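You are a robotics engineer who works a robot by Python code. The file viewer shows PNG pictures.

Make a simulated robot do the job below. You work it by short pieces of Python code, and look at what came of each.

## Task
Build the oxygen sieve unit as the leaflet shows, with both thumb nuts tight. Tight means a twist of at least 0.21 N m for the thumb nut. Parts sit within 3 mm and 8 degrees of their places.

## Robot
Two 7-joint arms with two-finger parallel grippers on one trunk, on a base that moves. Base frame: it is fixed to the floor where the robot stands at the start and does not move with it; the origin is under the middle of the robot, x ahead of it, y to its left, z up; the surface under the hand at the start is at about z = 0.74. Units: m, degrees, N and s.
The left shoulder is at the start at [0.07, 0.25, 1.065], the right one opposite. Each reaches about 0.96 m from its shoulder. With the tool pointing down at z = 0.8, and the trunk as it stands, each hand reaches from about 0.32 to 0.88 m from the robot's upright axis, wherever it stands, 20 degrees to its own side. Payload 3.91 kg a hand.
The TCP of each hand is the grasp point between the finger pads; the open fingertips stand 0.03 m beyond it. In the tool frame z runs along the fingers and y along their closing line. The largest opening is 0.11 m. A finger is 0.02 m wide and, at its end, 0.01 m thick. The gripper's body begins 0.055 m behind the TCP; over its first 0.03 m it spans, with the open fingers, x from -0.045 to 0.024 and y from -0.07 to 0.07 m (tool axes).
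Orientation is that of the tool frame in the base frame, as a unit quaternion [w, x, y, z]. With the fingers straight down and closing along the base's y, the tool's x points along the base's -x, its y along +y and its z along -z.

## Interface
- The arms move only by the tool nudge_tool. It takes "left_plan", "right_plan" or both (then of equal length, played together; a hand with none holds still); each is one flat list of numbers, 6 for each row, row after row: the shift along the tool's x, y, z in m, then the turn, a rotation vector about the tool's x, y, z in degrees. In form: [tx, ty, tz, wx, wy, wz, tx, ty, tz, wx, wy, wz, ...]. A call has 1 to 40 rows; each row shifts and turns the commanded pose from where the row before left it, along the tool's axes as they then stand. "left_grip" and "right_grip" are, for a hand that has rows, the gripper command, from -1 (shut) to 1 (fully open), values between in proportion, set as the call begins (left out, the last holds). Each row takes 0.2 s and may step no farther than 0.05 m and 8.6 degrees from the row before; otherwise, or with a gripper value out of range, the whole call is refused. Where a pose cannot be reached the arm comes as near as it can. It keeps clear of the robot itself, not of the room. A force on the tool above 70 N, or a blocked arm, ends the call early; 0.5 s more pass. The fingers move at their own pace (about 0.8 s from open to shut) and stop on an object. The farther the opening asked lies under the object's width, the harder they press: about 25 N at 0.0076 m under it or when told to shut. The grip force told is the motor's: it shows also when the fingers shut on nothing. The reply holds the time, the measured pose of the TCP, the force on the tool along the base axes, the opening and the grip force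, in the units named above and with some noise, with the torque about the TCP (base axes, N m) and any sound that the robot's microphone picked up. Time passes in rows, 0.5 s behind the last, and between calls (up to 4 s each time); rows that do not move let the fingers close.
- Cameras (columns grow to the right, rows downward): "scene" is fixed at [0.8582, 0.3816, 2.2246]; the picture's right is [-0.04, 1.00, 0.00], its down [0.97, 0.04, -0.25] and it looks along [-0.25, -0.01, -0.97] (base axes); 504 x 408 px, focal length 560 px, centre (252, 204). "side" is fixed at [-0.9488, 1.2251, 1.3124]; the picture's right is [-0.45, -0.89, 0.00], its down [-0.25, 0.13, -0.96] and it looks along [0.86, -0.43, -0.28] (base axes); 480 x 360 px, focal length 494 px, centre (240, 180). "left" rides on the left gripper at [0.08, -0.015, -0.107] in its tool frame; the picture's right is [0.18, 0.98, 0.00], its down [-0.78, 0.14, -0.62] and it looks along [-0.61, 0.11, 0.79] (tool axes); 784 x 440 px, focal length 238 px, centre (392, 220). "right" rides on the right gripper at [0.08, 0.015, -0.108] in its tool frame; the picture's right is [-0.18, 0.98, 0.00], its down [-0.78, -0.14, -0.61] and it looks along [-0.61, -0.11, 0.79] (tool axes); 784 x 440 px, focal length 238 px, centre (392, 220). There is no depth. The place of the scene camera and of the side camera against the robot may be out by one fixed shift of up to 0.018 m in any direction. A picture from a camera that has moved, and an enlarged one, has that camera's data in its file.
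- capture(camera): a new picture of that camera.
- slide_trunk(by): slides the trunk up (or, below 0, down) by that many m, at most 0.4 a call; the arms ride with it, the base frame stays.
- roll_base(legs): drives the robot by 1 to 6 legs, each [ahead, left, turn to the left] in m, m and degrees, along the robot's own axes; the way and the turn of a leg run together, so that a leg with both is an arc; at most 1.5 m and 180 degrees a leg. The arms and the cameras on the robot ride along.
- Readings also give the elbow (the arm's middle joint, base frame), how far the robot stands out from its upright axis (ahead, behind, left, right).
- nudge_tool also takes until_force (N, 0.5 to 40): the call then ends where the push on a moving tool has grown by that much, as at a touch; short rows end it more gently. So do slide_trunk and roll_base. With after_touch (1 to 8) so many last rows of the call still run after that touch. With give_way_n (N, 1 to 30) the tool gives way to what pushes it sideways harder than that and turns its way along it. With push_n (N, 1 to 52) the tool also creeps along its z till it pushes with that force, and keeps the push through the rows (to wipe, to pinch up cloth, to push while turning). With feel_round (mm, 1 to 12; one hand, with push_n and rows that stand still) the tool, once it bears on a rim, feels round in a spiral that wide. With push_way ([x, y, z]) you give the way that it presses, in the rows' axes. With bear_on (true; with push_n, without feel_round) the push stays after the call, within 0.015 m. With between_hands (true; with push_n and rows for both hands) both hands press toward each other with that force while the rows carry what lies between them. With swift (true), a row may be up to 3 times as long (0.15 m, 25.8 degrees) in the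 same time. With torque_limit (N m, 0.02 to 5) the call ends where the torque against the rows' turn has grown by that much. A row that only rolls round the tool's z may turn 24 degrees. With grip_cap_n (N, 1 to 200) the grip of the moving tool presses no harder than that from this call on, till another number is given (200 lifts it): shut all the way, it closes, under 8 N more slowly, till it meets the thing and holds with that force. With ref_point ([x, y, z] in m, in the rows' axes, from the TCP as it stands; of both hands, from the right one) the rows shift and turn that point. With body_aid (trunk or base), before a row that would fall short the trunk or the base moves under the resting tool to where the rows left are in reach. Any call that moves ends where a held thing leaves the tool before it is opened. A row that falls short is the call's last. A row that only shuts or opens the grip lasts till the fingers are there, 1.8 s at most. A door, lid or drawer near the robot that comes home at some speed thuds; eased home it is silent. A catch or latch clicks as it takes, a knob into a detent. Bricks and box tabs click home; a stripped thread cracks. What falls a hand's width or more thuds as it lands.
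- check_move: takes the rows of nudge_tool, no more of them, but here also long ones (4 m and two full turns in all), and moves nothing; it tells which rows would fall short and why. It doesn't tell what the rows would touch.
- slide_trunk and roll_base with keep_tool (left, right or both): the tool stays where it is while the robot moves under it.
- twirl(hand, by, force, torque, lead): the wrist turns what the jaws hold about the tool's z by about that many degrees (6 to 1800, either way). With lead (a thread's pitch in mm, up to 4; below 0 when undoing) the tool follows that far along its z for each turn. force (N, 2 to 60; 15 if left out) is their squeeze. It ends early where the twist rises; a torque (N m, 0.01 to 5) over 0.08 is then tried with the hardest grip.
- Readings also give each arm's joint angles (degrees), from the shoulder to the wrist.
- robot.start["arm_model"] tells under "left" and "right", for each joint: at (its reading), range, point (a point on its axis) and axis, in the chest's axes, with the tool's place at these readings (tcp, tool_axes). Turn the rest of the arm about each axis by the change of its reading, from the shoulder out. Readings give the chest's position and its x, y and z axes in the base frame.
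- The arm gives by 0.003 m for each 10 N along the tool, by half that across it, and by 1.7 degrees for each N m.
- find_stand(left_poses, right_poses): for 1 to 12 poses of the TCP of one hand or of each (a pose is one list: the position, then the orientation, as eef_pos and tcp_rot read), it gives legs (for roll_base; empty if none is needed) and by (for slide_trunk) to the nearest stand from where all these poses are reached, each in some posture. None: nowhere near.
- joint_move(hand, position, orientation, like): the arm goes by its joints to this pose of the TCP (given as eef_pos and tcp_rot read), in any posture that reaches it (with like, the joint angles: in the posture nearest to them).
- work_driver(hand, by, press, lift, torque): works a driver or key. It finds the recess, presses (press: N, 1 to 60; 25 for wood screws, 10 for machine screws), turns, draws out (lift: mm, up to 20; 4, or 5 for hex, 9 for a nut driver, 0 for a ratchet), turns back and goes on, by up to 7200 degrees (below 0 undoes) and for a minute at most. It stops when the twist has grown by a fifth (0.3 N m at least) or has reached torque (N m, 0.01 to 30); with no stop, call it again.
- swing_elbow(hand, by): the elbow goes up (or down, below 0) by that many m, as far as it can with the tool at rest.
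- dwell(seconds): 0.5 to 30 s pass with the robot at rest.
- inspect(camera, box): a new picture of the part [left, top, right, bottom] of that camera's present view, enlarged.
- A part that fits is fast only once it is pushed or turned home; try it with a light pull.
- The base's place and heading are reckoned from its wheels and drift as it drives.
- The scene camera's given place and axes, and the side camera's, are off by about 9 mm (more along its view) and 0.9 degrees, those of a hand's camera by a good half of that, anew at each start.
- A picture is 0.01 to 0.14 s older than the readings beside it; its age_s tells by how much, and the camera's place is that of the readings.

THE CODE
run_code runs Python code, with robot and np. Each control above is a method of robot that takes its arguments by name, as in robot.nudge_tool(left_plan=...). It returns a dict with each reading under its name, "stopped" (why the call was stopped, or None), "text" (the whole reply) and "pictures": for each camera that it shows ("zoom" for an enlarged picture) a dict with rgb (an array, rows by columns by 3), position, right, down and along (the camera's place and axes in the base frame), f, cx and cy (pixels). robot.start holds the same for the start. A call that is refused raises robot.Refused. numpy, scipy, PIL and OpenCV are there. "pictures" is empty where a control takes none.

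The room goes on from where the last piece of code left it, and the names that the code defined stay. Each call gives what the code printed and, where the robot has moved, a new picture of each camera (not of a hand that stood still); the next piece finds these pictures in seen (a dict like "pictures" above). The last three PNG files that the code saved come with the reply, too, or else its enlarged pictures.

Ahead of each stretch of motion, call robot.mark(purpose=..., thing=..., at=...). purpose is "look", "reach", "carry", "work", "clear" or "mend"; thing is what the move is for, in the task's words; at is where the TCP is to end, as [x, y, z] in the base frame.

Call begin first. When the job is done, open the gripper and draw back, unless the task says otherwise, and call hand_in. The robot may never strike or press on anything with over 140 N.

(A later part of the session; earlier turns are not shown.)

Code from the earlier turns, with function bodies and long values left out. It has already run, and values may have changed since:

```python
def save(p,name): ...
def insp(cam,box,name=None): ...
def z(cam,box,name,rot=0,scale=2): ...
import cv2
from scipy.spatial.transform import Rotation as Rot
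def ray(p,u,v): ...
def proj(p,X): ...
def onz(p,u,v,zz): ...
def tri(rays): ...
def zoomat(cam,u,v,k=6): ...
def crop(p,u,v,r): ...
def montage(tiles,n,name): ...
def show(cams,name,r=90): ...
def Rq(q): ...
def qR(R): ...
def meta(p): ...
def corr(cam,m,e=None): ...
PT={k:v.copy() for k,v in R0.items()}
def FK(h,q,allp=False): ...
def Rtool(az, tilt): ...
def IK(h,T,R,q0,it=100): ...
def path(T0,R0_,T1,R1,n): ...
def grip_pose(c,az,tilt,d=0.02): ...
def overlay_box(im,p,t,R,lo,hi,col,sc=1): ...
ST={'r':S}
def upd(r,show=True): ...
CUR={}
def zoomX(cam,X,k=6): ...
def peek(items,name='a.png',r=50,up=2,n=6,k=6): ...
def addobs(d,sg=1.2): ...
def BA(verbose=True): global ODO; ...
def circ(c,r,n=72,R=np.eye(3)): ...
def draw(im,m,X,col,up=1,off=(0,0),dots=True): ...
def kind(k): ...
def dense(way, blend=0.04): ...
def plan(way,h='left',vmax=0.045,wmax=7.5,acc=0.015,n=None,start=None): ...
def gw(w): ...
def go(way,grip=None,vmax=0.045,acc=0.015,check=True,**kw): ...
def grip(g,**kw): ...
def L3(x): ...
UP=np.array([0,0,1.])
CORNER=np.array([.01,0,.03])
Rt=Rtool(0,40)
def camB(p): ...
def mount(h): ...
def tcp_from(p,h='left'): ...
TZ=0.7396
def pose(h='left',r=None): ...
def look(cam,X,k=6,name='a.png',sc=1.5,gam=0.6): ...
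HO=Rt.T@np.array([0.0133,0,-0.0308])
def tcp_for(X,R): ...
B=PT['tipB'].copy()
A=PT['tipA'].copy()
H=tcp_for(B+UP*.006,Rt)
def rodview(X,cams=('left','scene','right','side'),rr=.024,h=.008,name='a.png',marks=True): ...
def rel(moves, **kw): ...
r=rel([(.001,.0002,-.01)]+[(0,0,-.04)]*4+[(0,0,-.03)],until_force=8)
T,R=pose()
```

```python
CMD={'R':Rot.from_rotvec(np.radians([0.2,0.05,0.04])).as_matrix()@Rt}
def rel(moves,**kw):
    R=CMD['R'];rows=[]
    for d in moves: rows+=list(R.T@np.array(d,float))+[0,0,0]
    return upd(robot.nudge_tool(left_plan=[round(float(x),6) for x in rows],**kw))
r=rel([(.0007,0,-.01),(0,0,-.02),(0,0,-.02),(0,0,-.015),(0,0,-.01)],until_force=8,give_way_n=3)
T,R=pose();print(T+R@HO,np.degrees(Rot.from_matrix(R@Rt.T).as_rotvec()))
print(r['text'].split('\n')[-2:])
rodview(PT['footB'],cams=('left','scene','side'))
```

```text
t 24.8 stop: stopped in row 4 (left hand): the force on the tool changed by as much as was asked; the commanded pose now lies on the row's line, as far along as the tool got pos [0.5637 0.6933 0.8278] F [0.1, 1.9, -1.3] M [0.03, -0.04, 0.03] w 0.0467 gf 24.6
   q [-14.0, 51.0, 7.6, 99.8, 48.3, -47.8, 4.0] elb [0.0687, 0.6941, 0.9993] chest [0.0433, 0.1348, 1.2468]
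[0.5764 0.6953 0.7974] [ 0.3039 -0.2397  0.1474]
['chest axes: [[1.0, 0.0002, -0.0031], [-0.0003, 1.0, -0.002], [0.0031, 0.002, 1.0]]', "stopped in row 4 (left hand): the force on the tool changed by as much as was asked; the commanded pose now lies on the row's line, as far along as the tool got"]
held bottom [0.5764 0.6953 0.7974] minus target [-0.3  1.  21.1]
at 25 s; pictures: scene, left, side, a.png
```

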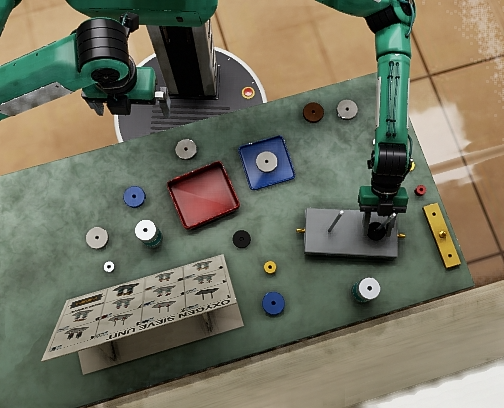

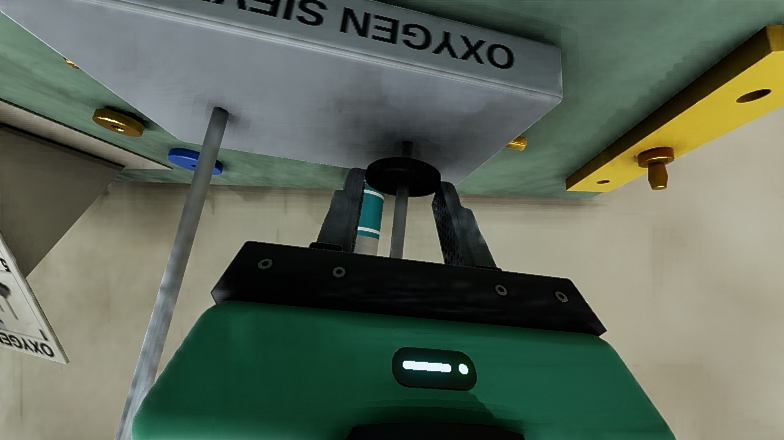

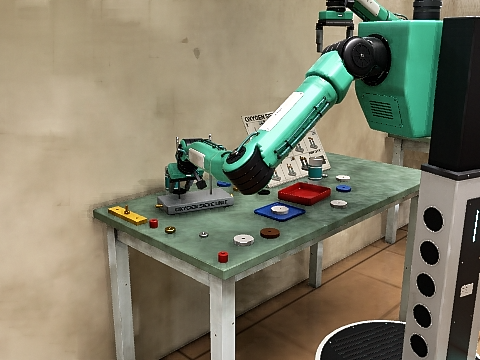

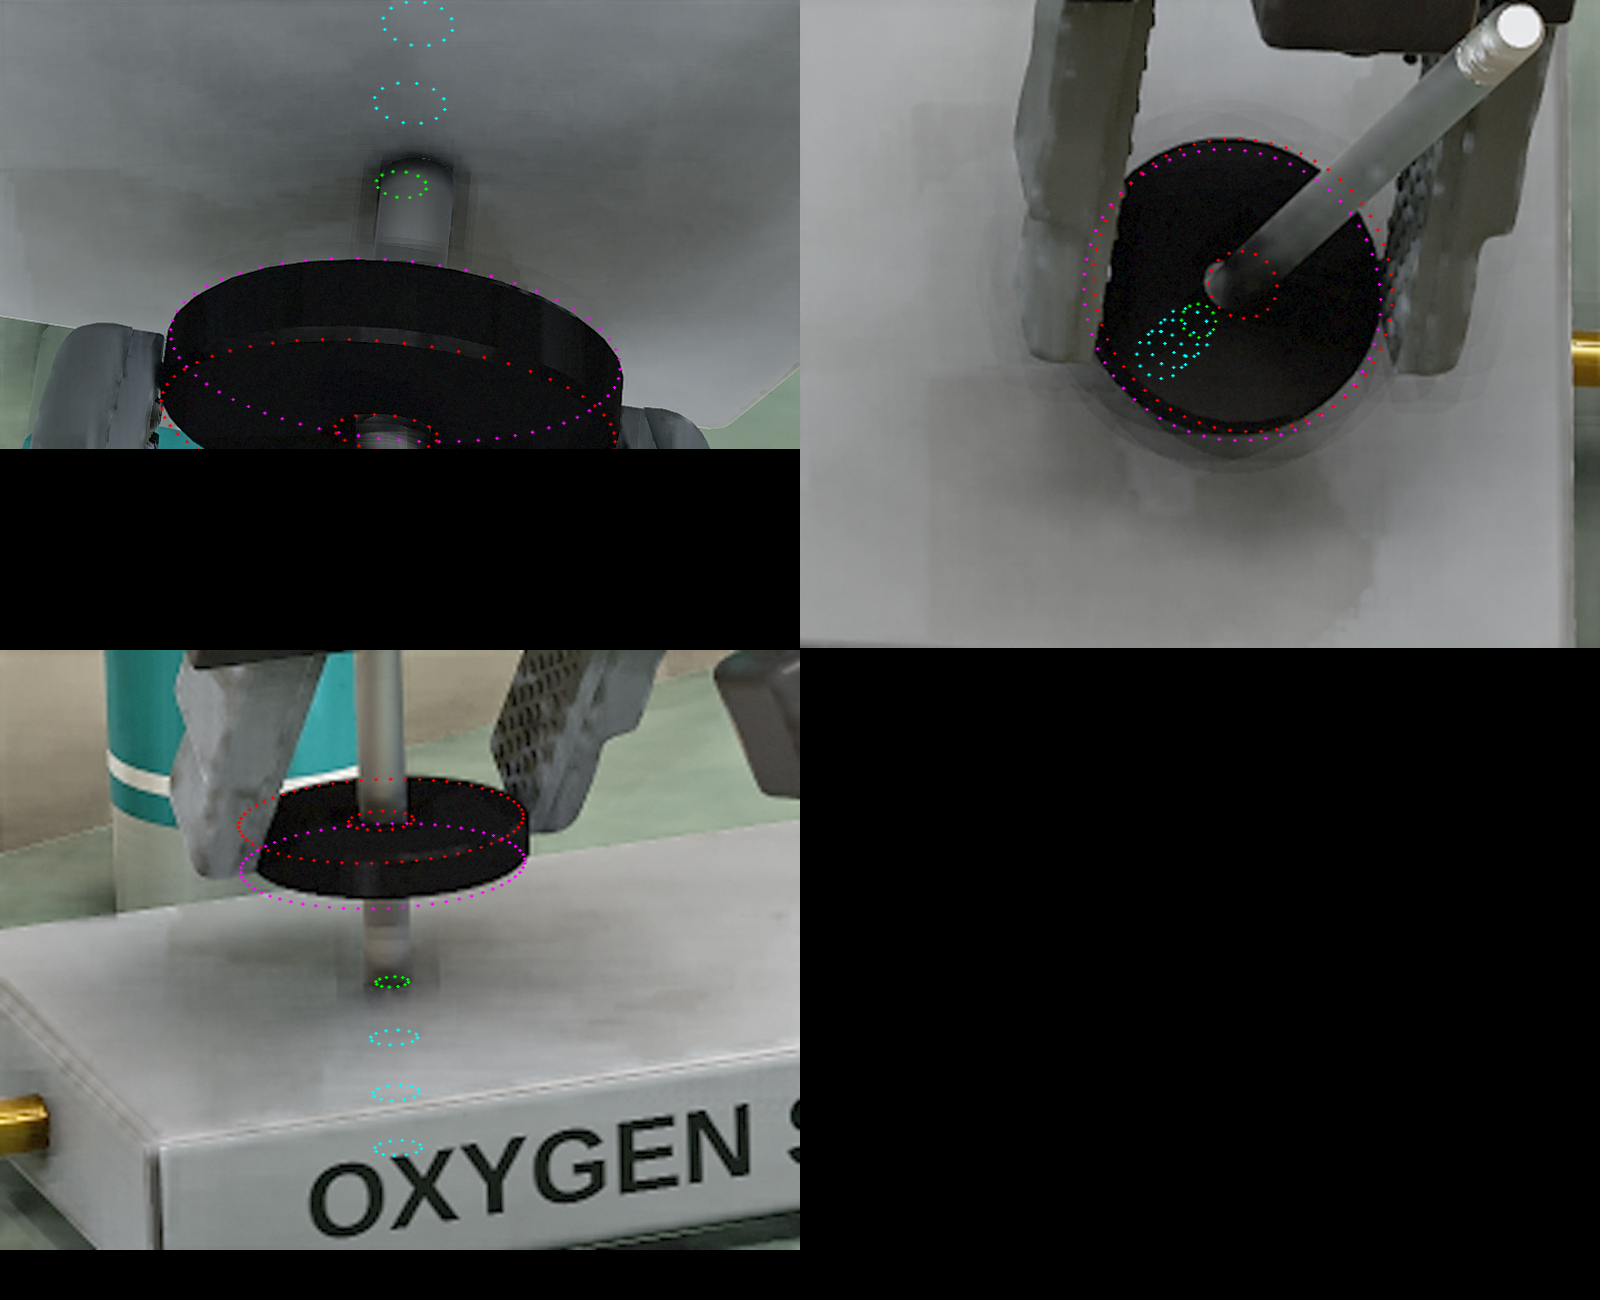

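```python
r=rel([(0,.0004,-.008),(0,0,-.008),(0,0,-.0045)])
T,R=pose();print(T+R@HO)
peek([('scene','tipA'),('scene','tipB'),('side','tipA'),('side','tipB')],name='b.png')
look('side',PT['footB'],12,'a.png');
```

```text
t 25.8 stop: None pos [0.5644 0.6945 0.8075] F [-0.8, 0.4, 0.3] M [0.01, -0.02, -0.03] w 0.0467 gf 24.7
   q [-13.2, 49.7, 6.0, 97.5, 47.8, -45.9, 2.7] elb [0.0717, 0.687, 0.9928] chest [0.0433, 0.1338, 1.2462]
[0.5774 0.6946 0.7771]
at 26 s; pictures: scene, left, side, b.png, a.png
```

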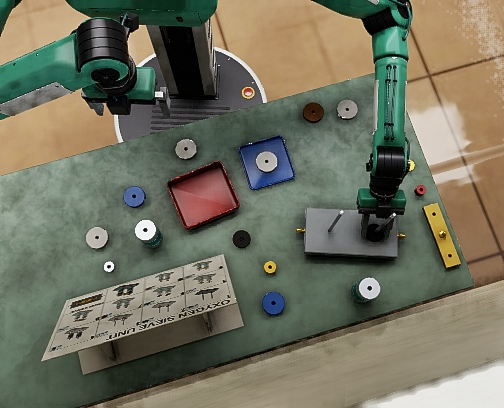

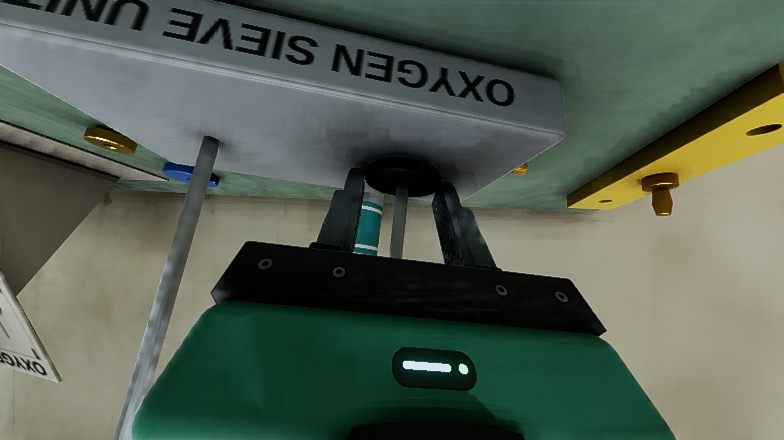

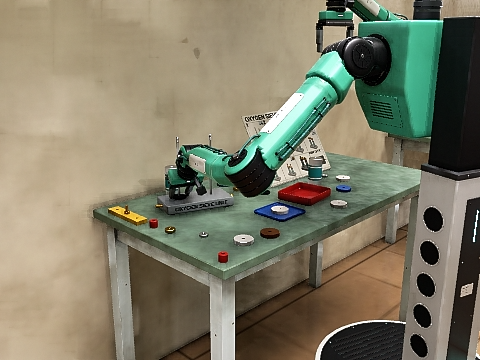

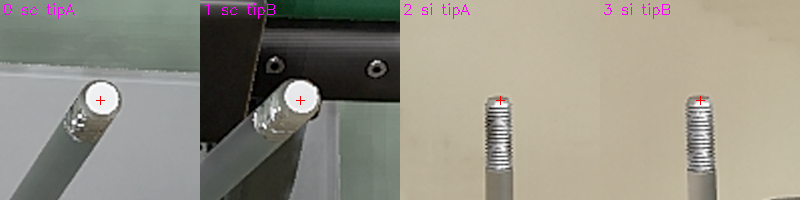

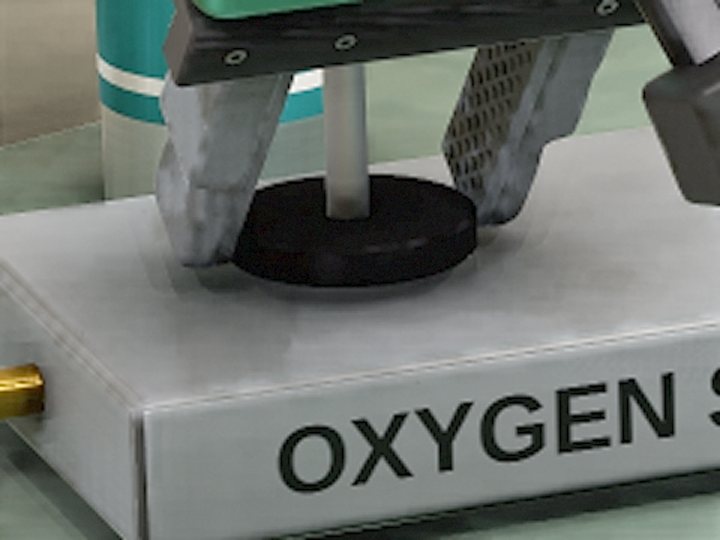

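```python
def meas():
    T,R=pose();return (T+np.array(ST['r']['left_eef_pos']))/2,R
CMD['T']=meas()[0]
def go(way,grip=None,vmax=0.045,acc=0.015,check=True,pre=0,right=None,**kw):
    rows=plan(way,vmax=vmax,acc=acc,start=(CMD['T'],CMD['R']))
    rows=[0.]*(6*pre)+rows
    if right is not None:
        kw['right_plan']=plan(right,h='right',n=len(rows)//6)
    if check:
        t=robot.check_move(left_plan=rows,**({'right_plan':kw['right_plan']} if right is not None else {}))['text']
        if 'every row is in reach' not in t: print('CHECK:',t); raise RuntimeError('reach')
    if grip is not None: kw['left_grip']=grip
    r=upd(robot.nudge_tool(left_plan=rows,**kw))
    T,R=meas();Tt=np.array(way[-1][0],float);CMD['R']=way[-1][1]
    print('   rows',len(rows)//6,'err mm',((T-Tt)*1000).round(1),'deg',np.degrees(Rot.from_matrix(R@way[-1][1].T).as_rotvec()).round(2))
    if r['stopped']:
        CMD['T']=Tt+0.3*(T-Tt) if np.linalg.norm((T-Tt)[:2])<0.003 else T.copy(); CMD['T'][2]=T[2]
    else: CMD['T']=Tt+0.25*(T-Tt)
    return r
from scipy.ndimage import map_coordinates,gaussian_filter
from scipy.spatial import ConvexHull
from scipy.optimize import minimize
import itertools
def silh(m,C,r,h,ch=0.001):
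    X=np.concatenate([circ(C+UP*ch,r,90),circ(C+UP*(h-ch),r,90),circ(C,r-ch,90),circ(C+UP*h,r-ch,90)])
    U=proj(m,X);hv=ConvexHull(U).vertices;U2=U[hv]
    t=np.roll(U2,-1,0)-np.roll(U2,1,0);n=np.stack([t[:,1],-t[:,0]],1);n/=np.linalg.norm(n,axis=1)[:,None]
    return X[hv]-C,n
def fit_cyl(C0,r,h,cams=('scene','side'),rng=.004,zr=.003,ks=None):
    C0=np.array(C0,float);V=[];CUR.clear()
    for cam in cams:
        o=zoomX(cam,C0+UP*h/2,(ks or {}).get(cam,{'left':4,'scene':8,'right':6,'side':8}[cam]))
        if o is None: continue
        zp=o[0];m=corr(cam,meta(zp));g=gaussian_filter((zp['rgb']/255.)**.5,(.8,.8,0))
        gy,gx=np.gradient(g,axis=(0,1));D,n=silh(m,C0,r,h);V.append((m,gx,gy,D,n,zp))
    def score(d):
        s=0
        for m,gx,gy,D,n,zp in V:
            U=proj(m,C0+d+D)-.5
            e=np.sqrt(sum((map_coordinates(gx[...,c],U.T[::-1],order=1)*n[:,0]+map_coordinates(gy[...,c],U.T[::-1],order=1)*n[:,1])**2 for c in range(3)))
            s+=np.sqrt(e+1e-4).mean()
        return s
    gs=np.arange(-rng,rng+1e-9,.0005);gz=np.arange(-zr,zr+1e-9,.001) if zr else [0]
    best=max(itertools.product(gs,gs,gz),key=lambda d:score(np.array(d)))
    nv=3 if zr else 2
    f=lambda x:-score(np.r_[x,np.zeros(3-nv)]/1000)
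    x0=np.array(best[:nv])*1000
    o=minimize(f,x0,method='Nelder-Mead',options=dict(initial_simplex=np.vstack([x0,x0+.4*np.eye(nv)]),xatol=.02,fatol=1e-5))
    C=C0+np.r_[o.x,np.zeros(3-nv)]/1000
    tiles=[]
    for m,gx,gy,D,n,zp in V:
        sc=600/zp['rgb'].shape[1]
        im=cv2.resize(zp['rgb'].astype(np.uint8),None,fx=sc,fy=sc,interpolation=cv2.INTER_CUBIC);im=(255*(im/255.)**.6).astype(np.uint8)
        draw(im,m,(C+D)[::3],(255,0,0),sc);draw(im,m,circ(C+UP*h,.0055,12),(255,0,0),sc)
        t=np.zeros((490,600,3),np.uint8);t[:min(490,im.shape[0])]=im[:490];tiles.append(t)
    montage(tiles,len(tiles),'fit.png')
    return C
robot.mark(purpose='clear',thing='black disc on the left rod',at=L3(CMD['T']+[-.07,0,.05]))
R2=Rtool(-20,40)
G=np.array([*PT['blk2'][:2],TZ+.0012])-R2@CORNER
T=CMD['T'].copy()
r=grip(gw(.074))
robot.mark(purpose='reach',thing='second black disc',at=L3(G))
r=go([(T+[-.075,0,.055],Rt),(np.array([.485,.46,.865]),Rtool(-12,40)),(G+UP*.075,R2),(G+UP*.03,R2)])
C=fit_cyl(PT['blk2']-UP*.008,.024,.008,cams=('scene','left'),zr=0);print(C-PT['blk2'])
C=fit_cyl(PT['footB'],.024,.008);print(C-PT['footB'])
```

```text
t 26.4 stop: None pos [0.5643 0.6943 0.808 ] F [-0.1, 0.1, -0.8] M [0.01, 0.04, -0.02] w 0.0741 gf 0.0
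   q [-13.2, 49.8, 6.0, 97.5, 47.9, -46.0, 2.7] elb [0.0717, 0.687, 0.9928] chest [0.0433, 0.1338, 1.2462]
t 29.7 stop: None pos [0.5883 0.3538 0.7999] F [-0.1, -0.8, 0.5] M [-0.01, -0.02, -0.01] w 0.0741 gf 0.1
   q [2.6, 28.4, -21.9, 111.1, 20.9, -61.3, 10.2] elb [0.1431, 0.5645, 0.8985] chest [0.0422, 0.1347, 1.2477]
   rows 14 err mm [ 1.3 -0.7 -0.3] deg [ 0.06 -0.32  0.2 ]
[-0.0011  0.0007 -0.008 ]
[ 0.0002 -0.      0.    ]
at 30 s; pictures: scene, left, side, fit.png
```

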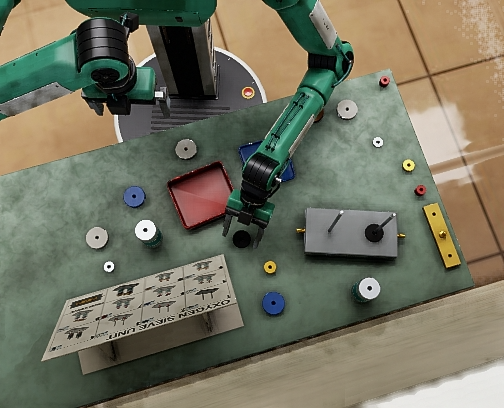

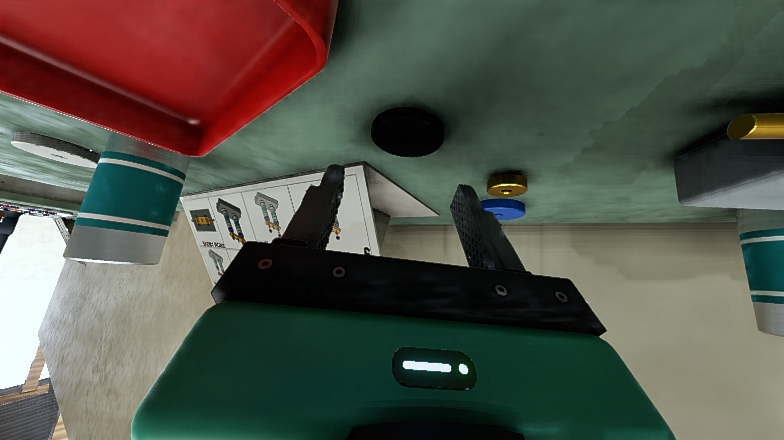

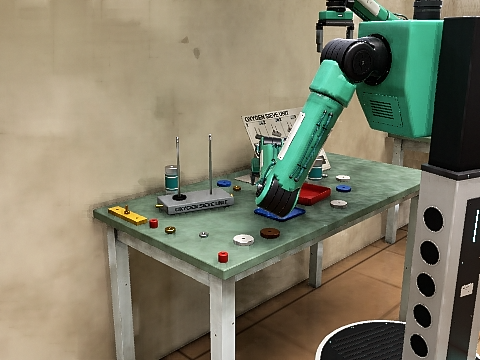

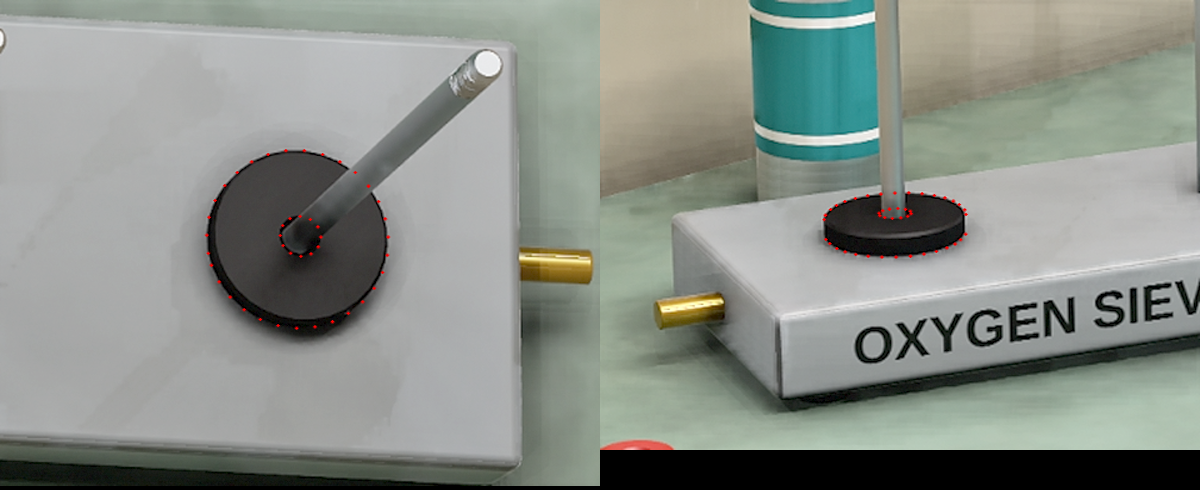

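```python
G=np.array([*PT['blk2'][:2],TZ+.0012])-R2@CORNER+[-.0012,.0006,0]
robot.mark(purpose='reach',thing='second black disc',at=L3(G))
r=go([(G,R2)],until_force=5,acc=0.008)
r=grip(-1)
assert 0.044<r['left_width']<0.05
C=fit_cyl(PT['blk2']-UP*.008,.024,.008,cams=('scene',),zr=0)
T,R=meas();HO=R2.T@(C-T);HO[1]=0;print(C-PT['blk2'],R2.T@(C-T))
def carry(X,R,mid,gap=.006,**kw):
    H=tcp_for(X+UP*gap,R)
    return go(mid+[(H+UP*.045,R,0.02),(H,R)],**kw)
robot.mark(purpose='carry',thing='second black disc onto the right rod',at=L3(tcp_for(PT['footA'],Rt)))
T=CMD['T'].copy()
r=carry(A,Rt,[(T+[-.015,.01,.10],R2),(tcp_for(A,Rt)+[-.02,-.085,.045],Rtool(-4,40))])
def align(X,r_,h,cams=('scene','side')):
    T,R=meas();C0=T+R@HO
    C=fit_cyl(C0,r_,h,cams=cams);print('seen-kin',((C-C0)*1000).round(1),' seen-rod',((C-X)*1000).round(1));return C
C=align(A,.024,.008)
rodview(A,cams=('left','scene'))
```

```text
t 31.4 stop: None pos [0.5847 0.3557 0.7697] F [0.4, 0.1, 1.1] M [0.0, -0.01, 0.04] w 0.0741 gf 0.0
   q [1.2, 27.7, -22.5, 107.6, 19.7, -56.8, 9.5] elb [0.1354, 0.5582, 0.8921] chest [0.042, 0.1347, 1.2477]
   rows 4 err mm [-1.  -0.7 -1. ] deg [ 0.03 -0.38  0.11]
t 32.8 stop: None pos [0.5849 0.3561 0.7697] F [0.2, 0.2, 0.4] M [-0.01, -0.01, 0.04] w 0.047 gf 24.6
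   q [1.3, 27.7, -22.5, 107.6, 20.0, -56.9, 9.5] elb [0.1354, 0.5582, 0.8921] chest [0.0421, 0.1347, 1.2477]
[ 0.0006 -0.0003 -0.008 ] [0.008  0.0004 0.0318]
t 35.9 stop: None pos [0.5587 0.5789 1.0272] F [-0.5, 0.0, 0.4] M [0.02, -0.01, 0.02] w 0.047 gf 25.2
   q [1.8, 44.9, 13.9, 126.5, 43.2, -87.1, 16.2] elb [0.1394, 0.6672, 0.9673] chest [0.0435, 0.1337, 1.2458]
   rows 13 err mm [-1.6  1.2  1.7] deg [ 0.19 -0.31 -0.11]
seen-kin [-0.6 -1.2 -0.3]  seen-rod [-2.   0.1  7.5]
held bottom [0.5728 0.5795 0.9978] minus target [-1.6  1.6  7.8]
at 36 s; pictures: scene, left, side, fit.png, a.png
```

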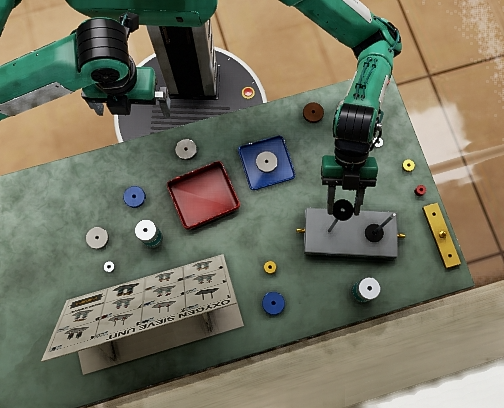

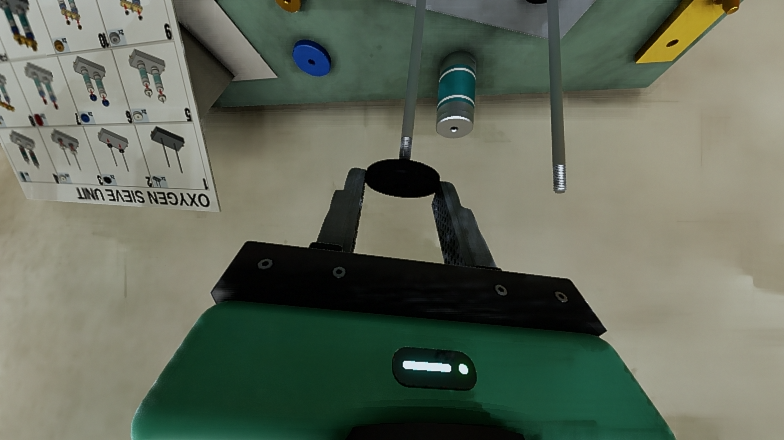

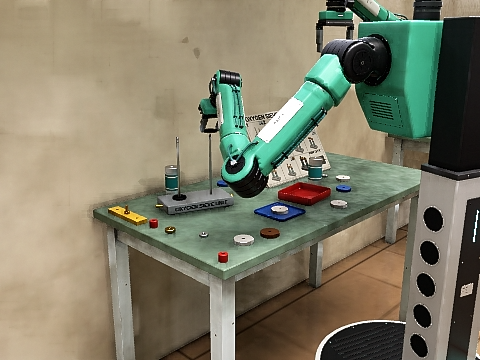

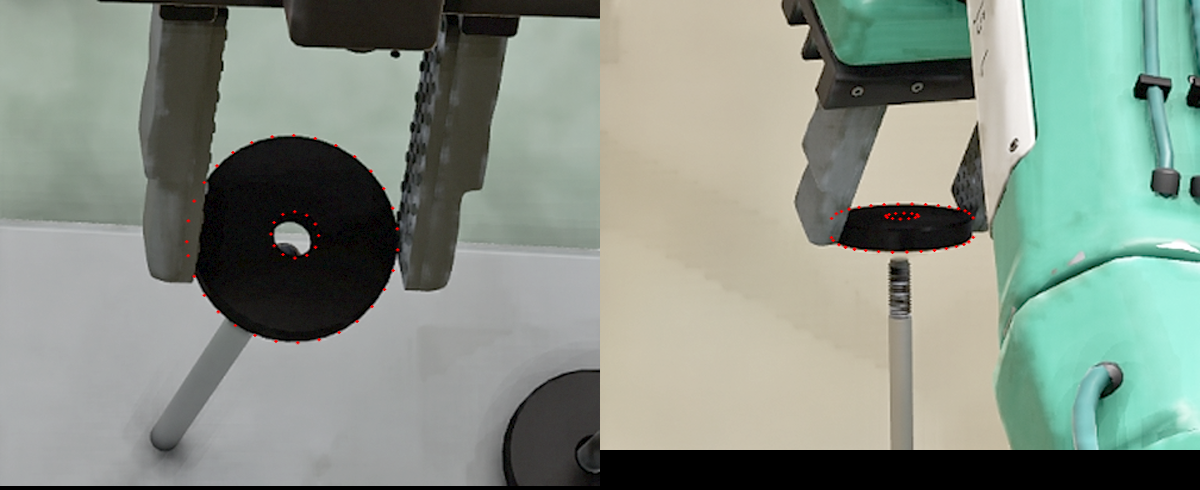

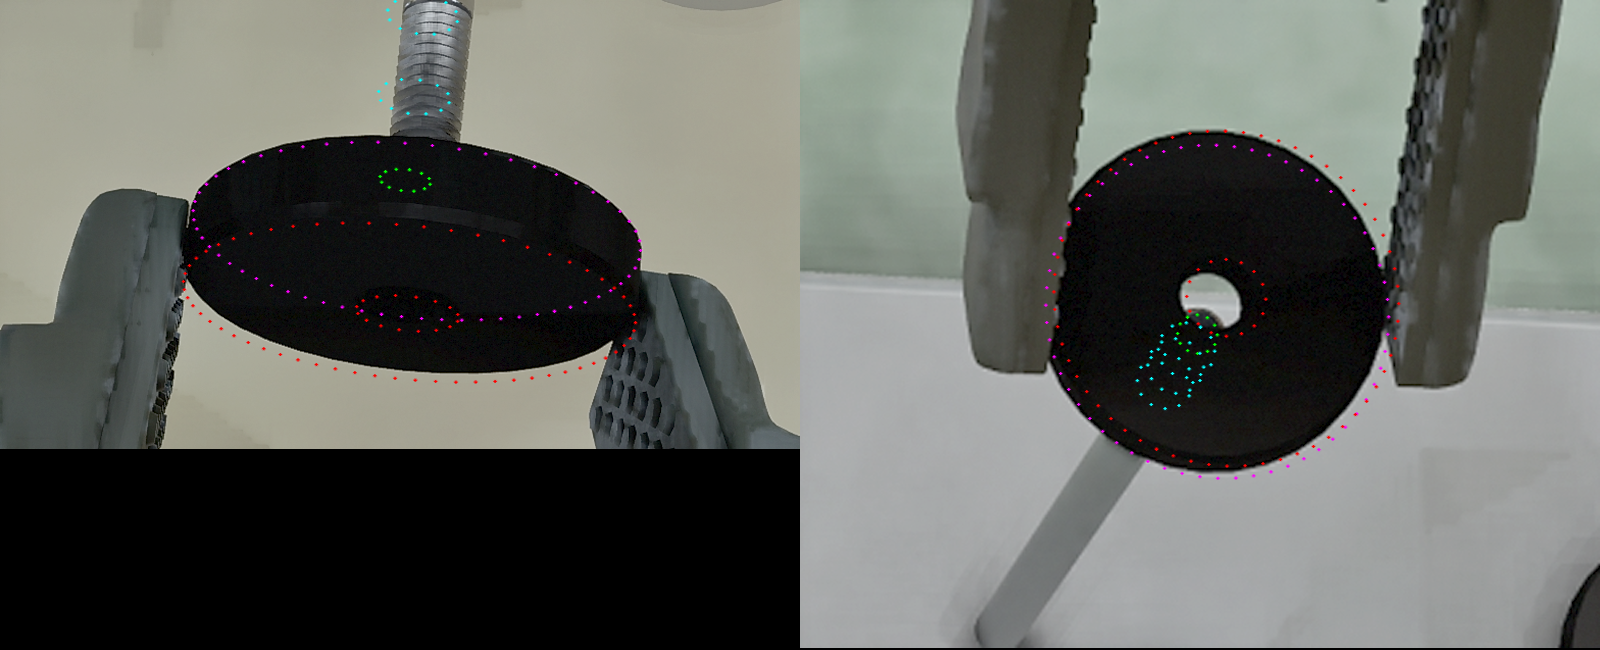

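```python
def thread(C,X,depth=.012,uf=8):
    d=X-C;T=CMD['T'];R=CMD['R']
    p1=T+[d[0],d[1],min(0,d[2]+.003)];p2=T+[d[0],d[1],d[2]-depth]
    rows=list(R.T@(p1-T))+[0,0,0]+list(R.T@(p2-p1))+[0,0,0]
    r=upd(robot.nudge_tool(left_plan=[round(float(x),6) for x in rows],until_force=uf))
    Tm,Rm=meas();CMD['T']=p2.copy()
    if r['stopped']: CMD['T'][2]=Tm[2]
    print('   held bottom - tip',((Tm+Rm@HO-X)*1000).round(1))
    return r
def slide(zseat,dxy=(0,0),vmax=.025,gap=.0008,**kw):
    Tm,Rm=meas();dz=zseat+gap-(Tm+Rm@HO)[2]
    r=go([(CMD['T']+[dxy[0],dxy[1],dz],CMD['R'])],vmax=vmax,acc=.006,check=False,**kw)
    Tm,Rm=meas();print('   held bottom',Tm+Rm@HO);return r
A=PT['tipA']+[-.0004,.0002,0];B=PT['tipB']+[-.0003,.0002,0]
ZB=0.7762
r=thread(C,A)
if not r['stopped'] and np.linalg.norm(r['left_contact_force'])<5:
    r=slide(ZB)
    look('side',PT['footA'],12,'a.png');
```

```text
t 37.1 stop: None pos [0.5598 0.5781 1.007 ] F [-0.2, -0.3, 0.6] M [-0.03, 0.0, -0.03] w 0.047 gf 24.8
   q [0.1, 43.7, 13.3, 125.5, 41.5, -84.6, 15.3] elb [0.1287, 0.6636, 0.9594] chest [0.0434, 0.1337, 1.2458]
   held bottom - tip [  0.4   0.5 -11.7]
t 39.9 stop: None pos [0.5616 0.579  0.8049] F [-3.0, 2.1, 4.7] M [0.05, 0.03, 0.01] w 0.047 gf 24.7
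   q [-10.4, 32.7, 5.9, 108.8, 29.3, -58.4, 6.1] elb [0.0687, 0.5981, 0.9134] chest [0.043, 0.1344, 1.2478]
   rows 12 err mm [ 0.2 -0.2  0. ] deg [ 0.19 -0.33 -0.07]
   held bottom [0.576  0.5782 0.7757]
at 40 s; pictures: scene, left, side, a.png
```

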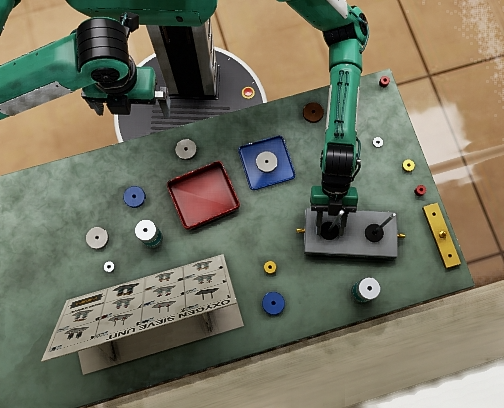

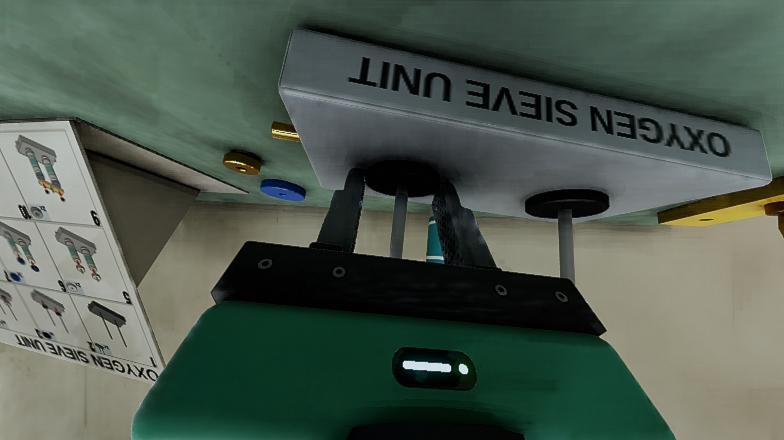

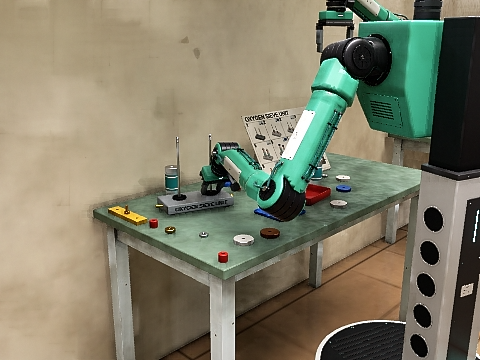

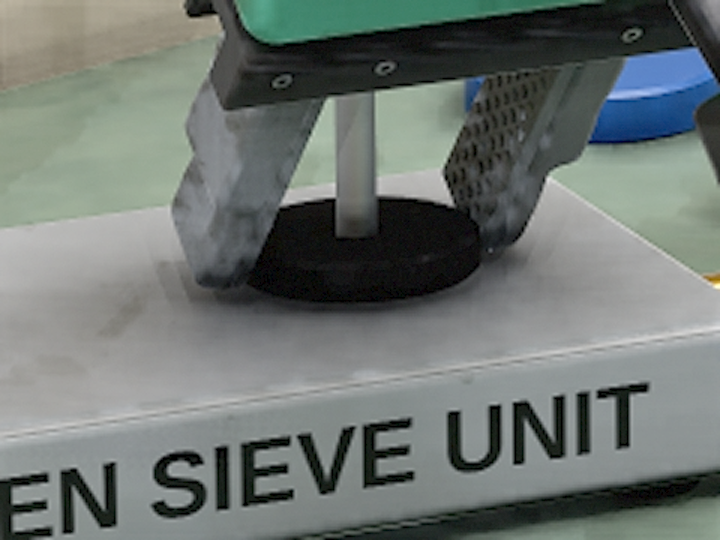

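```python
T=CMD['T'].copy()
robot.mark(purpose='clear',thing='black disc on the right rod',at=L3(T+[-.07,0,.05]))
r=grip(gw(.081))
R2=Rtool(0,40);C0=PT['w1']-UP*.012
G=C0+UP*.002-R2@CORNER
robot.mark(purpose='reach',thing='white disc in the blue tray',at=L3(G))
r=go([(T+[-.07,0,.05],Rt),(G+[.03,.03,.085],R2),(G+UP*.03,R2)])
C=fit_cyl(C0,.0285,.012,cams=('scene','left'),zr=0);print(C-C0)
peek([('scene','tipA'),('scene','tipB'),('side','tipA'),('side','tipB')],name='b.png')
```

```text
t 41.4 stop: None pos [0.5611 0.5786 0.8048] F [-0.5, 0.7, 1.6] M [-0.03, -0.02, -0.04] w 0.0807 gf 0.0
   q [-10.6, 32.7, 6.0, 109.0, 29.5, -58.3, 6.1] elb [0.0657, 0.6035, 0.9139] chest [0.0435, 0.1345, 1.2478]
t 43.7 stop: None pos [0.374  0.4116 0.8039] F [0.2, -1.1, 0.0] M [-0.01, 0.01, -0.04] w 0.0807 gf 0.0
   q [-38.2, 15.3, -2.4, 135.4, 0.6, -56.4, 15.0] elb [-0.1121, 0.4855, 0.9323] chest [0.042, 0.1335, 1.2471]
   rows 10 err mm [ 2.1  0.3 -0.7] deg [ 0.21 -0.42  0.02]
[-0.0006  0.0005  0.    ]
at 44 s; pictures: scene, left, side, fit.png, b.png
```

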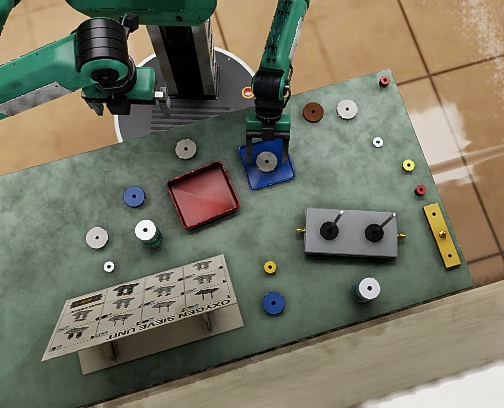

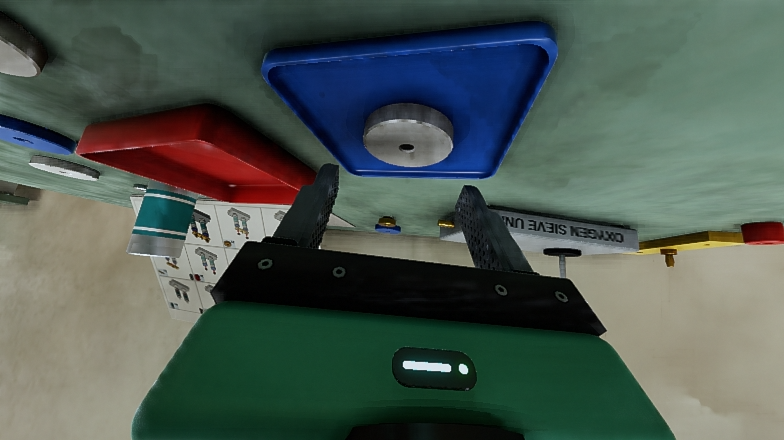

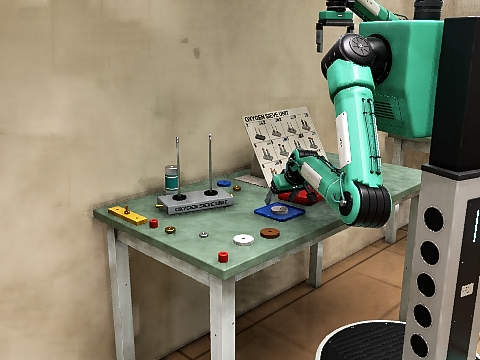

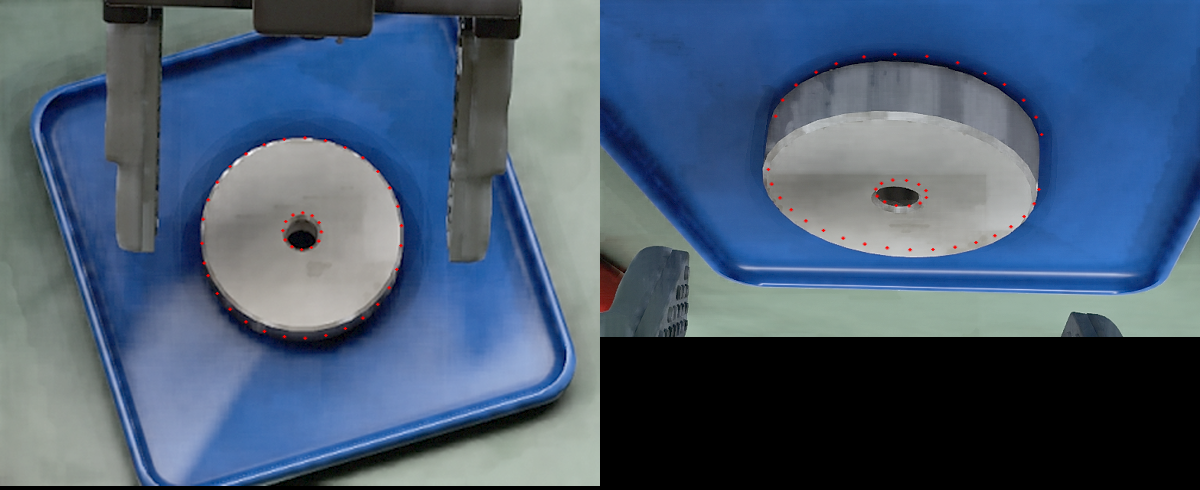

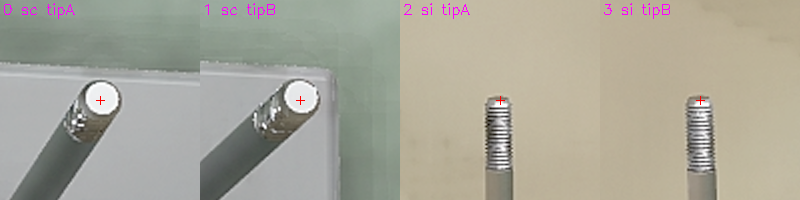

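```python
G=C0+UP*.003-R2@CORNER+[-.001,0,0]
robot.mark(purpose='reach',thing='white disc in the blue tray',at=L3(G))
r=go([(G,R2)],until_force=5,acc=0.008)
r=grip(-1)
assert 0.052<r['left_width']<0.06
C=fit_cyl(C0,.0285,.012,cams=('scene',),zr=0)
T,R=meas();HO=R2.T@(C-T);HO[1]=0;print(C-C0,R2.T@(C-T))
robot.mark(purpose='carry',thing='white disc onto the right rod',at=L3(tcp_for(PT['footA']+UP*.008,Rt)))
T=CMD['T'].copy()
r=carry(A,Rt,[(T+[.005,.005,.08],R2),(tcp_for(A,Rt)+[-.075,-.05,.045],Rt)])
C=align(A,.0285,.012)
```

```text
t 45.3 stop: None pos [0.3721 0.4104 0.7739] F [0.2, 1.3, 0.2] M [0.01, 0.0, -0.01] w 0.0807 gf 0.0
   q [-38.5, 14.6, -2.9, 131.2, -0.3, -52.0, 14.9] elb [-0.1152, 0.4834, 0.9299] chest [0.042, 0.1334, 1.2471]
   rows 4 err mm [ 1.1 -0.2 -0.9] deg [ 0.18 -0.33  0.03]
t 46.5 stop: None pos [0.3723 0.4108 0.7739] F [-0.2, -0.1, 0.1] M [-0.02, 0.0, -0.01] w 0.0558 gf 24.9
   q [-38.4, 14.7, -2.9, 131.2, 0.0, -52.2, 14.9] elb [-0.1165, 0.4855, 0.931] chest [0.042, 0.1335, 1.247]
[-0.0003 -0.0001  0.    ] [ 0.0117 -0.0005  0.0315]
CHECK: left hand would fall short: row 4, 5, 6, 7, 8 (row 4: joint 4 at its end (1 is at the shoulder); short by 0.012 m and 0.0 degrees; another posture of the arm reaches the last pose; with body_aid the robot looks for a place from which the rows are in reach)
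Traceback (most recent call last):
  File "code33", line 11, in <module>
    r=carry(A,Rt,[(T+[.005,.005,.08],R2),(tcp_for(A,Rt)+[-.075,-.05,.045],Rt)])
  File "code30", line 11, in carry
    return go(mid+[(H+UP*.045,R,0.02),(H,R)],**kw)
  File "code29", line 12, in go
    if 'every row is in reach' not in t: print('CHECK:',t); raise RuntimeError('reach')
                                                            ^^^^^^^^^^^^^^^^^^^^^^^^^^^
RuntimeError: reach
at 46 s; pictures: scene, left, side, fit.png
```

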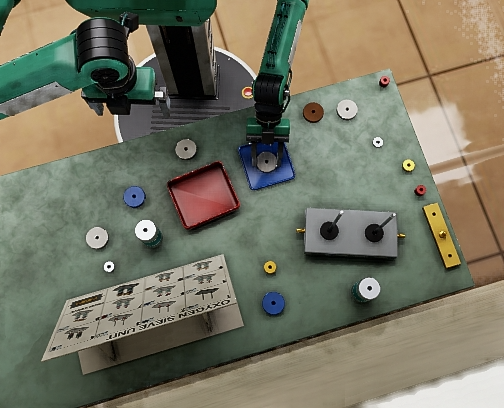

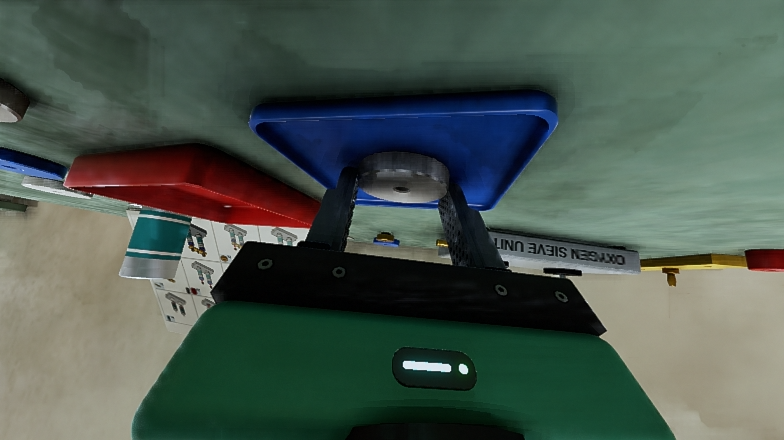

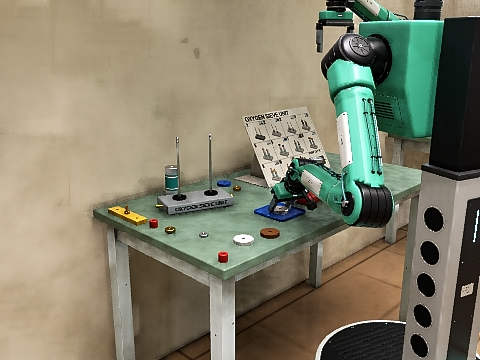

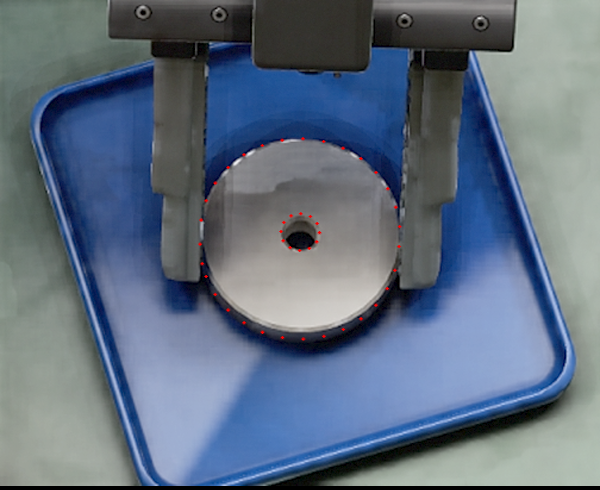

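```python
r=carry(A,Rt,[(T+[.01,.003,.06],R2),(np.array([.51,.48,.92]),Rt),(np.array([.54,.505,1.07]),Rt)])
C=align(A,.0285,.012)
```

```text
t 50.1 stop: None pos [0.5597 0.5777 1.0284] F [-0.1, 1.5, -0.5] M [0.05, -0.02, -0.03] w 0.0558 gf 24.7
   q [4.9, 37.9, 16.3, 126.1, 40.1, -92.5, 10.4] elb [0.1558, 0.6309, 0.9388] chest [0.0439, 0.1329, 1.2478]
   rows 14 err mm [-3.   0.3  0.7] deg [-0.01 -0.18 -0.1 ]
seen-kin [1.3 0.3 1.2]  seen-rod [-1.6  0.6  8. ]
at 50 s; pictures: scene, left, side, fit.png
```

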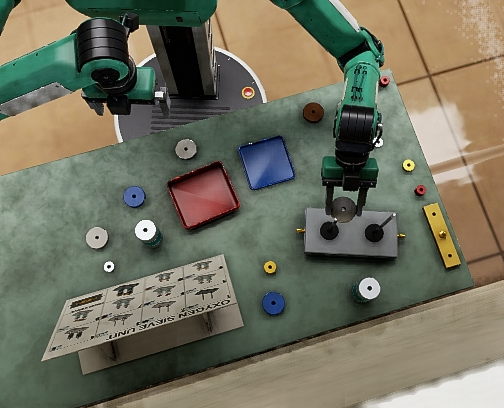

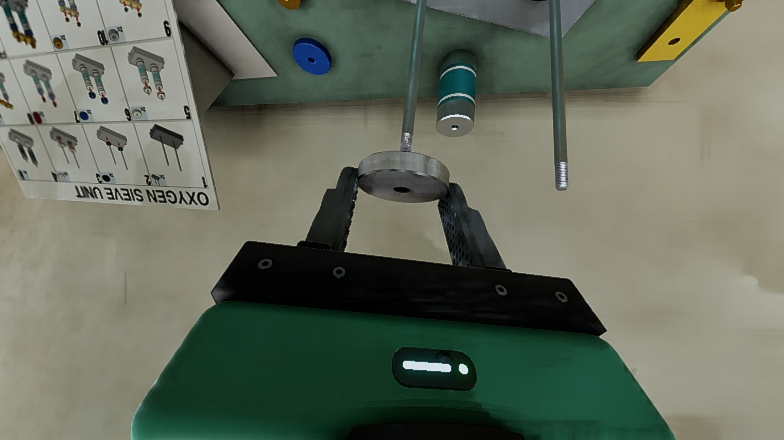

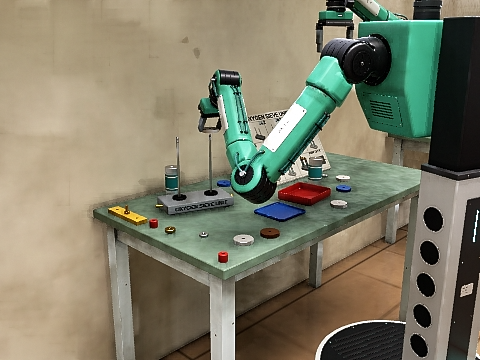

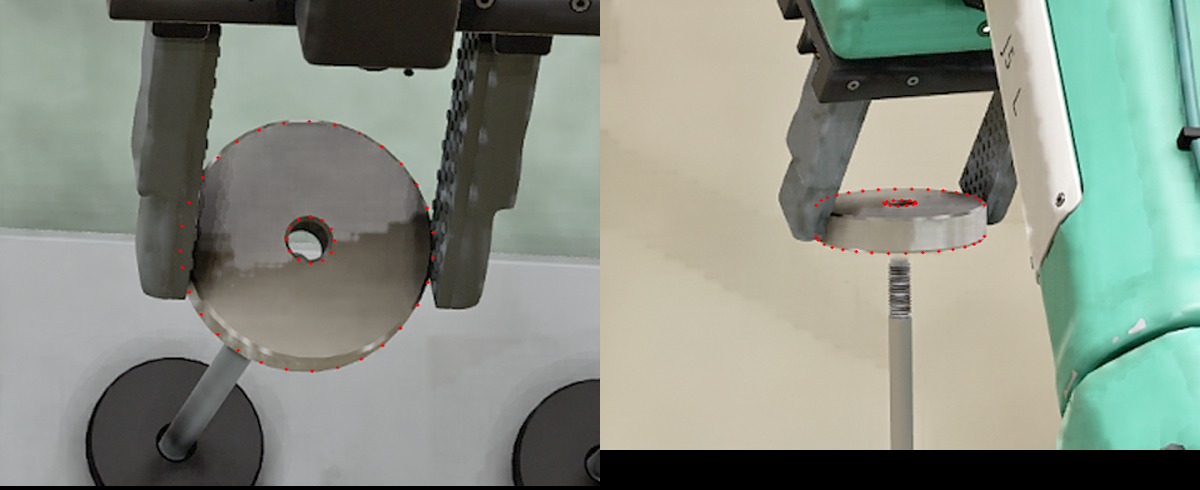

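```python
r=thread(C,A,depth=.015)
if not r['stopped'] and np.linalg.norm(r['left_contact_force'])<5:
    r=slide(ZB+.008,dxy=(-.0008,.0003))
    look('side',PT['footA'],12,'a.png');
```

```text
t 51.5 stop: stopped in row 2 (left hand): the force on the tool changed by as much as was asked; the commanded pose now lies on the row's line, as far along as the tool got pos [0.5622 0.5777 1.0197] F [0.0, 1.4, 0.3] M [0.05, -0.03, 0.0] w 0.0558 gf 24.9
   q [3.8, 37.3, 16.0, 125.8, 38.9, -90.6, 10.0] elb [0.1511, 0.6298, 0.9319] chest [0.0438, 0.1329, 1.2477]
   held bottom - tip [ 0.3  0.1 -1.6]
at 51 s; pictures: scene, left, side
```

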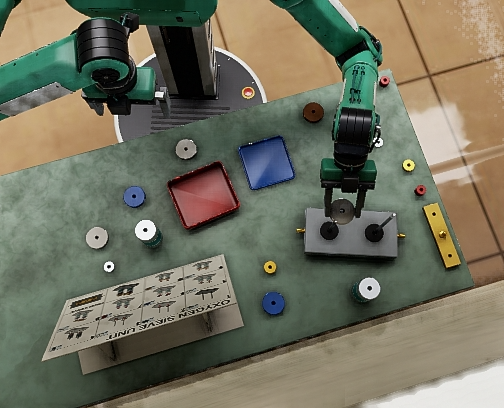

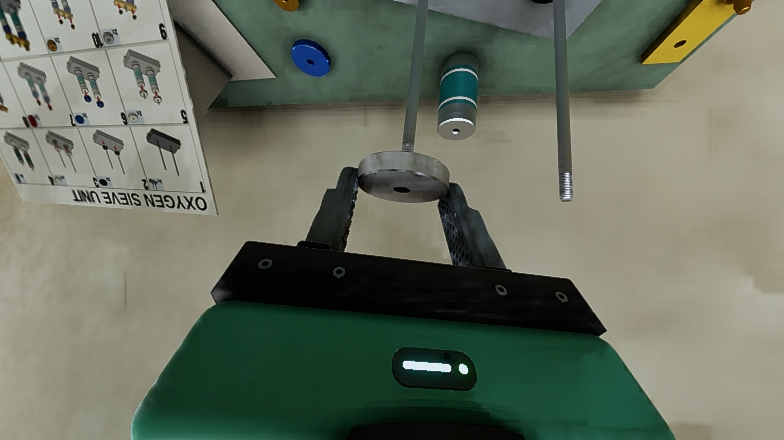

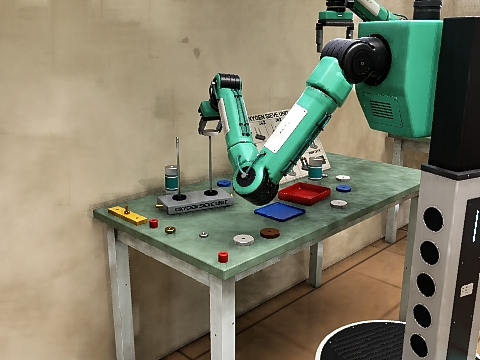

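```python
C=align(A,.0285,.012)
look('scene',A+UP*.01,20,'a.png');look('left',A,8,'b.png');
```

```text
seen-kin [ 0.1 -0.6  0.9]  seen-rod [ 0.5 -0.5 -0.7]
at 51 s; pictures: fit.png, a.png, b.png
```

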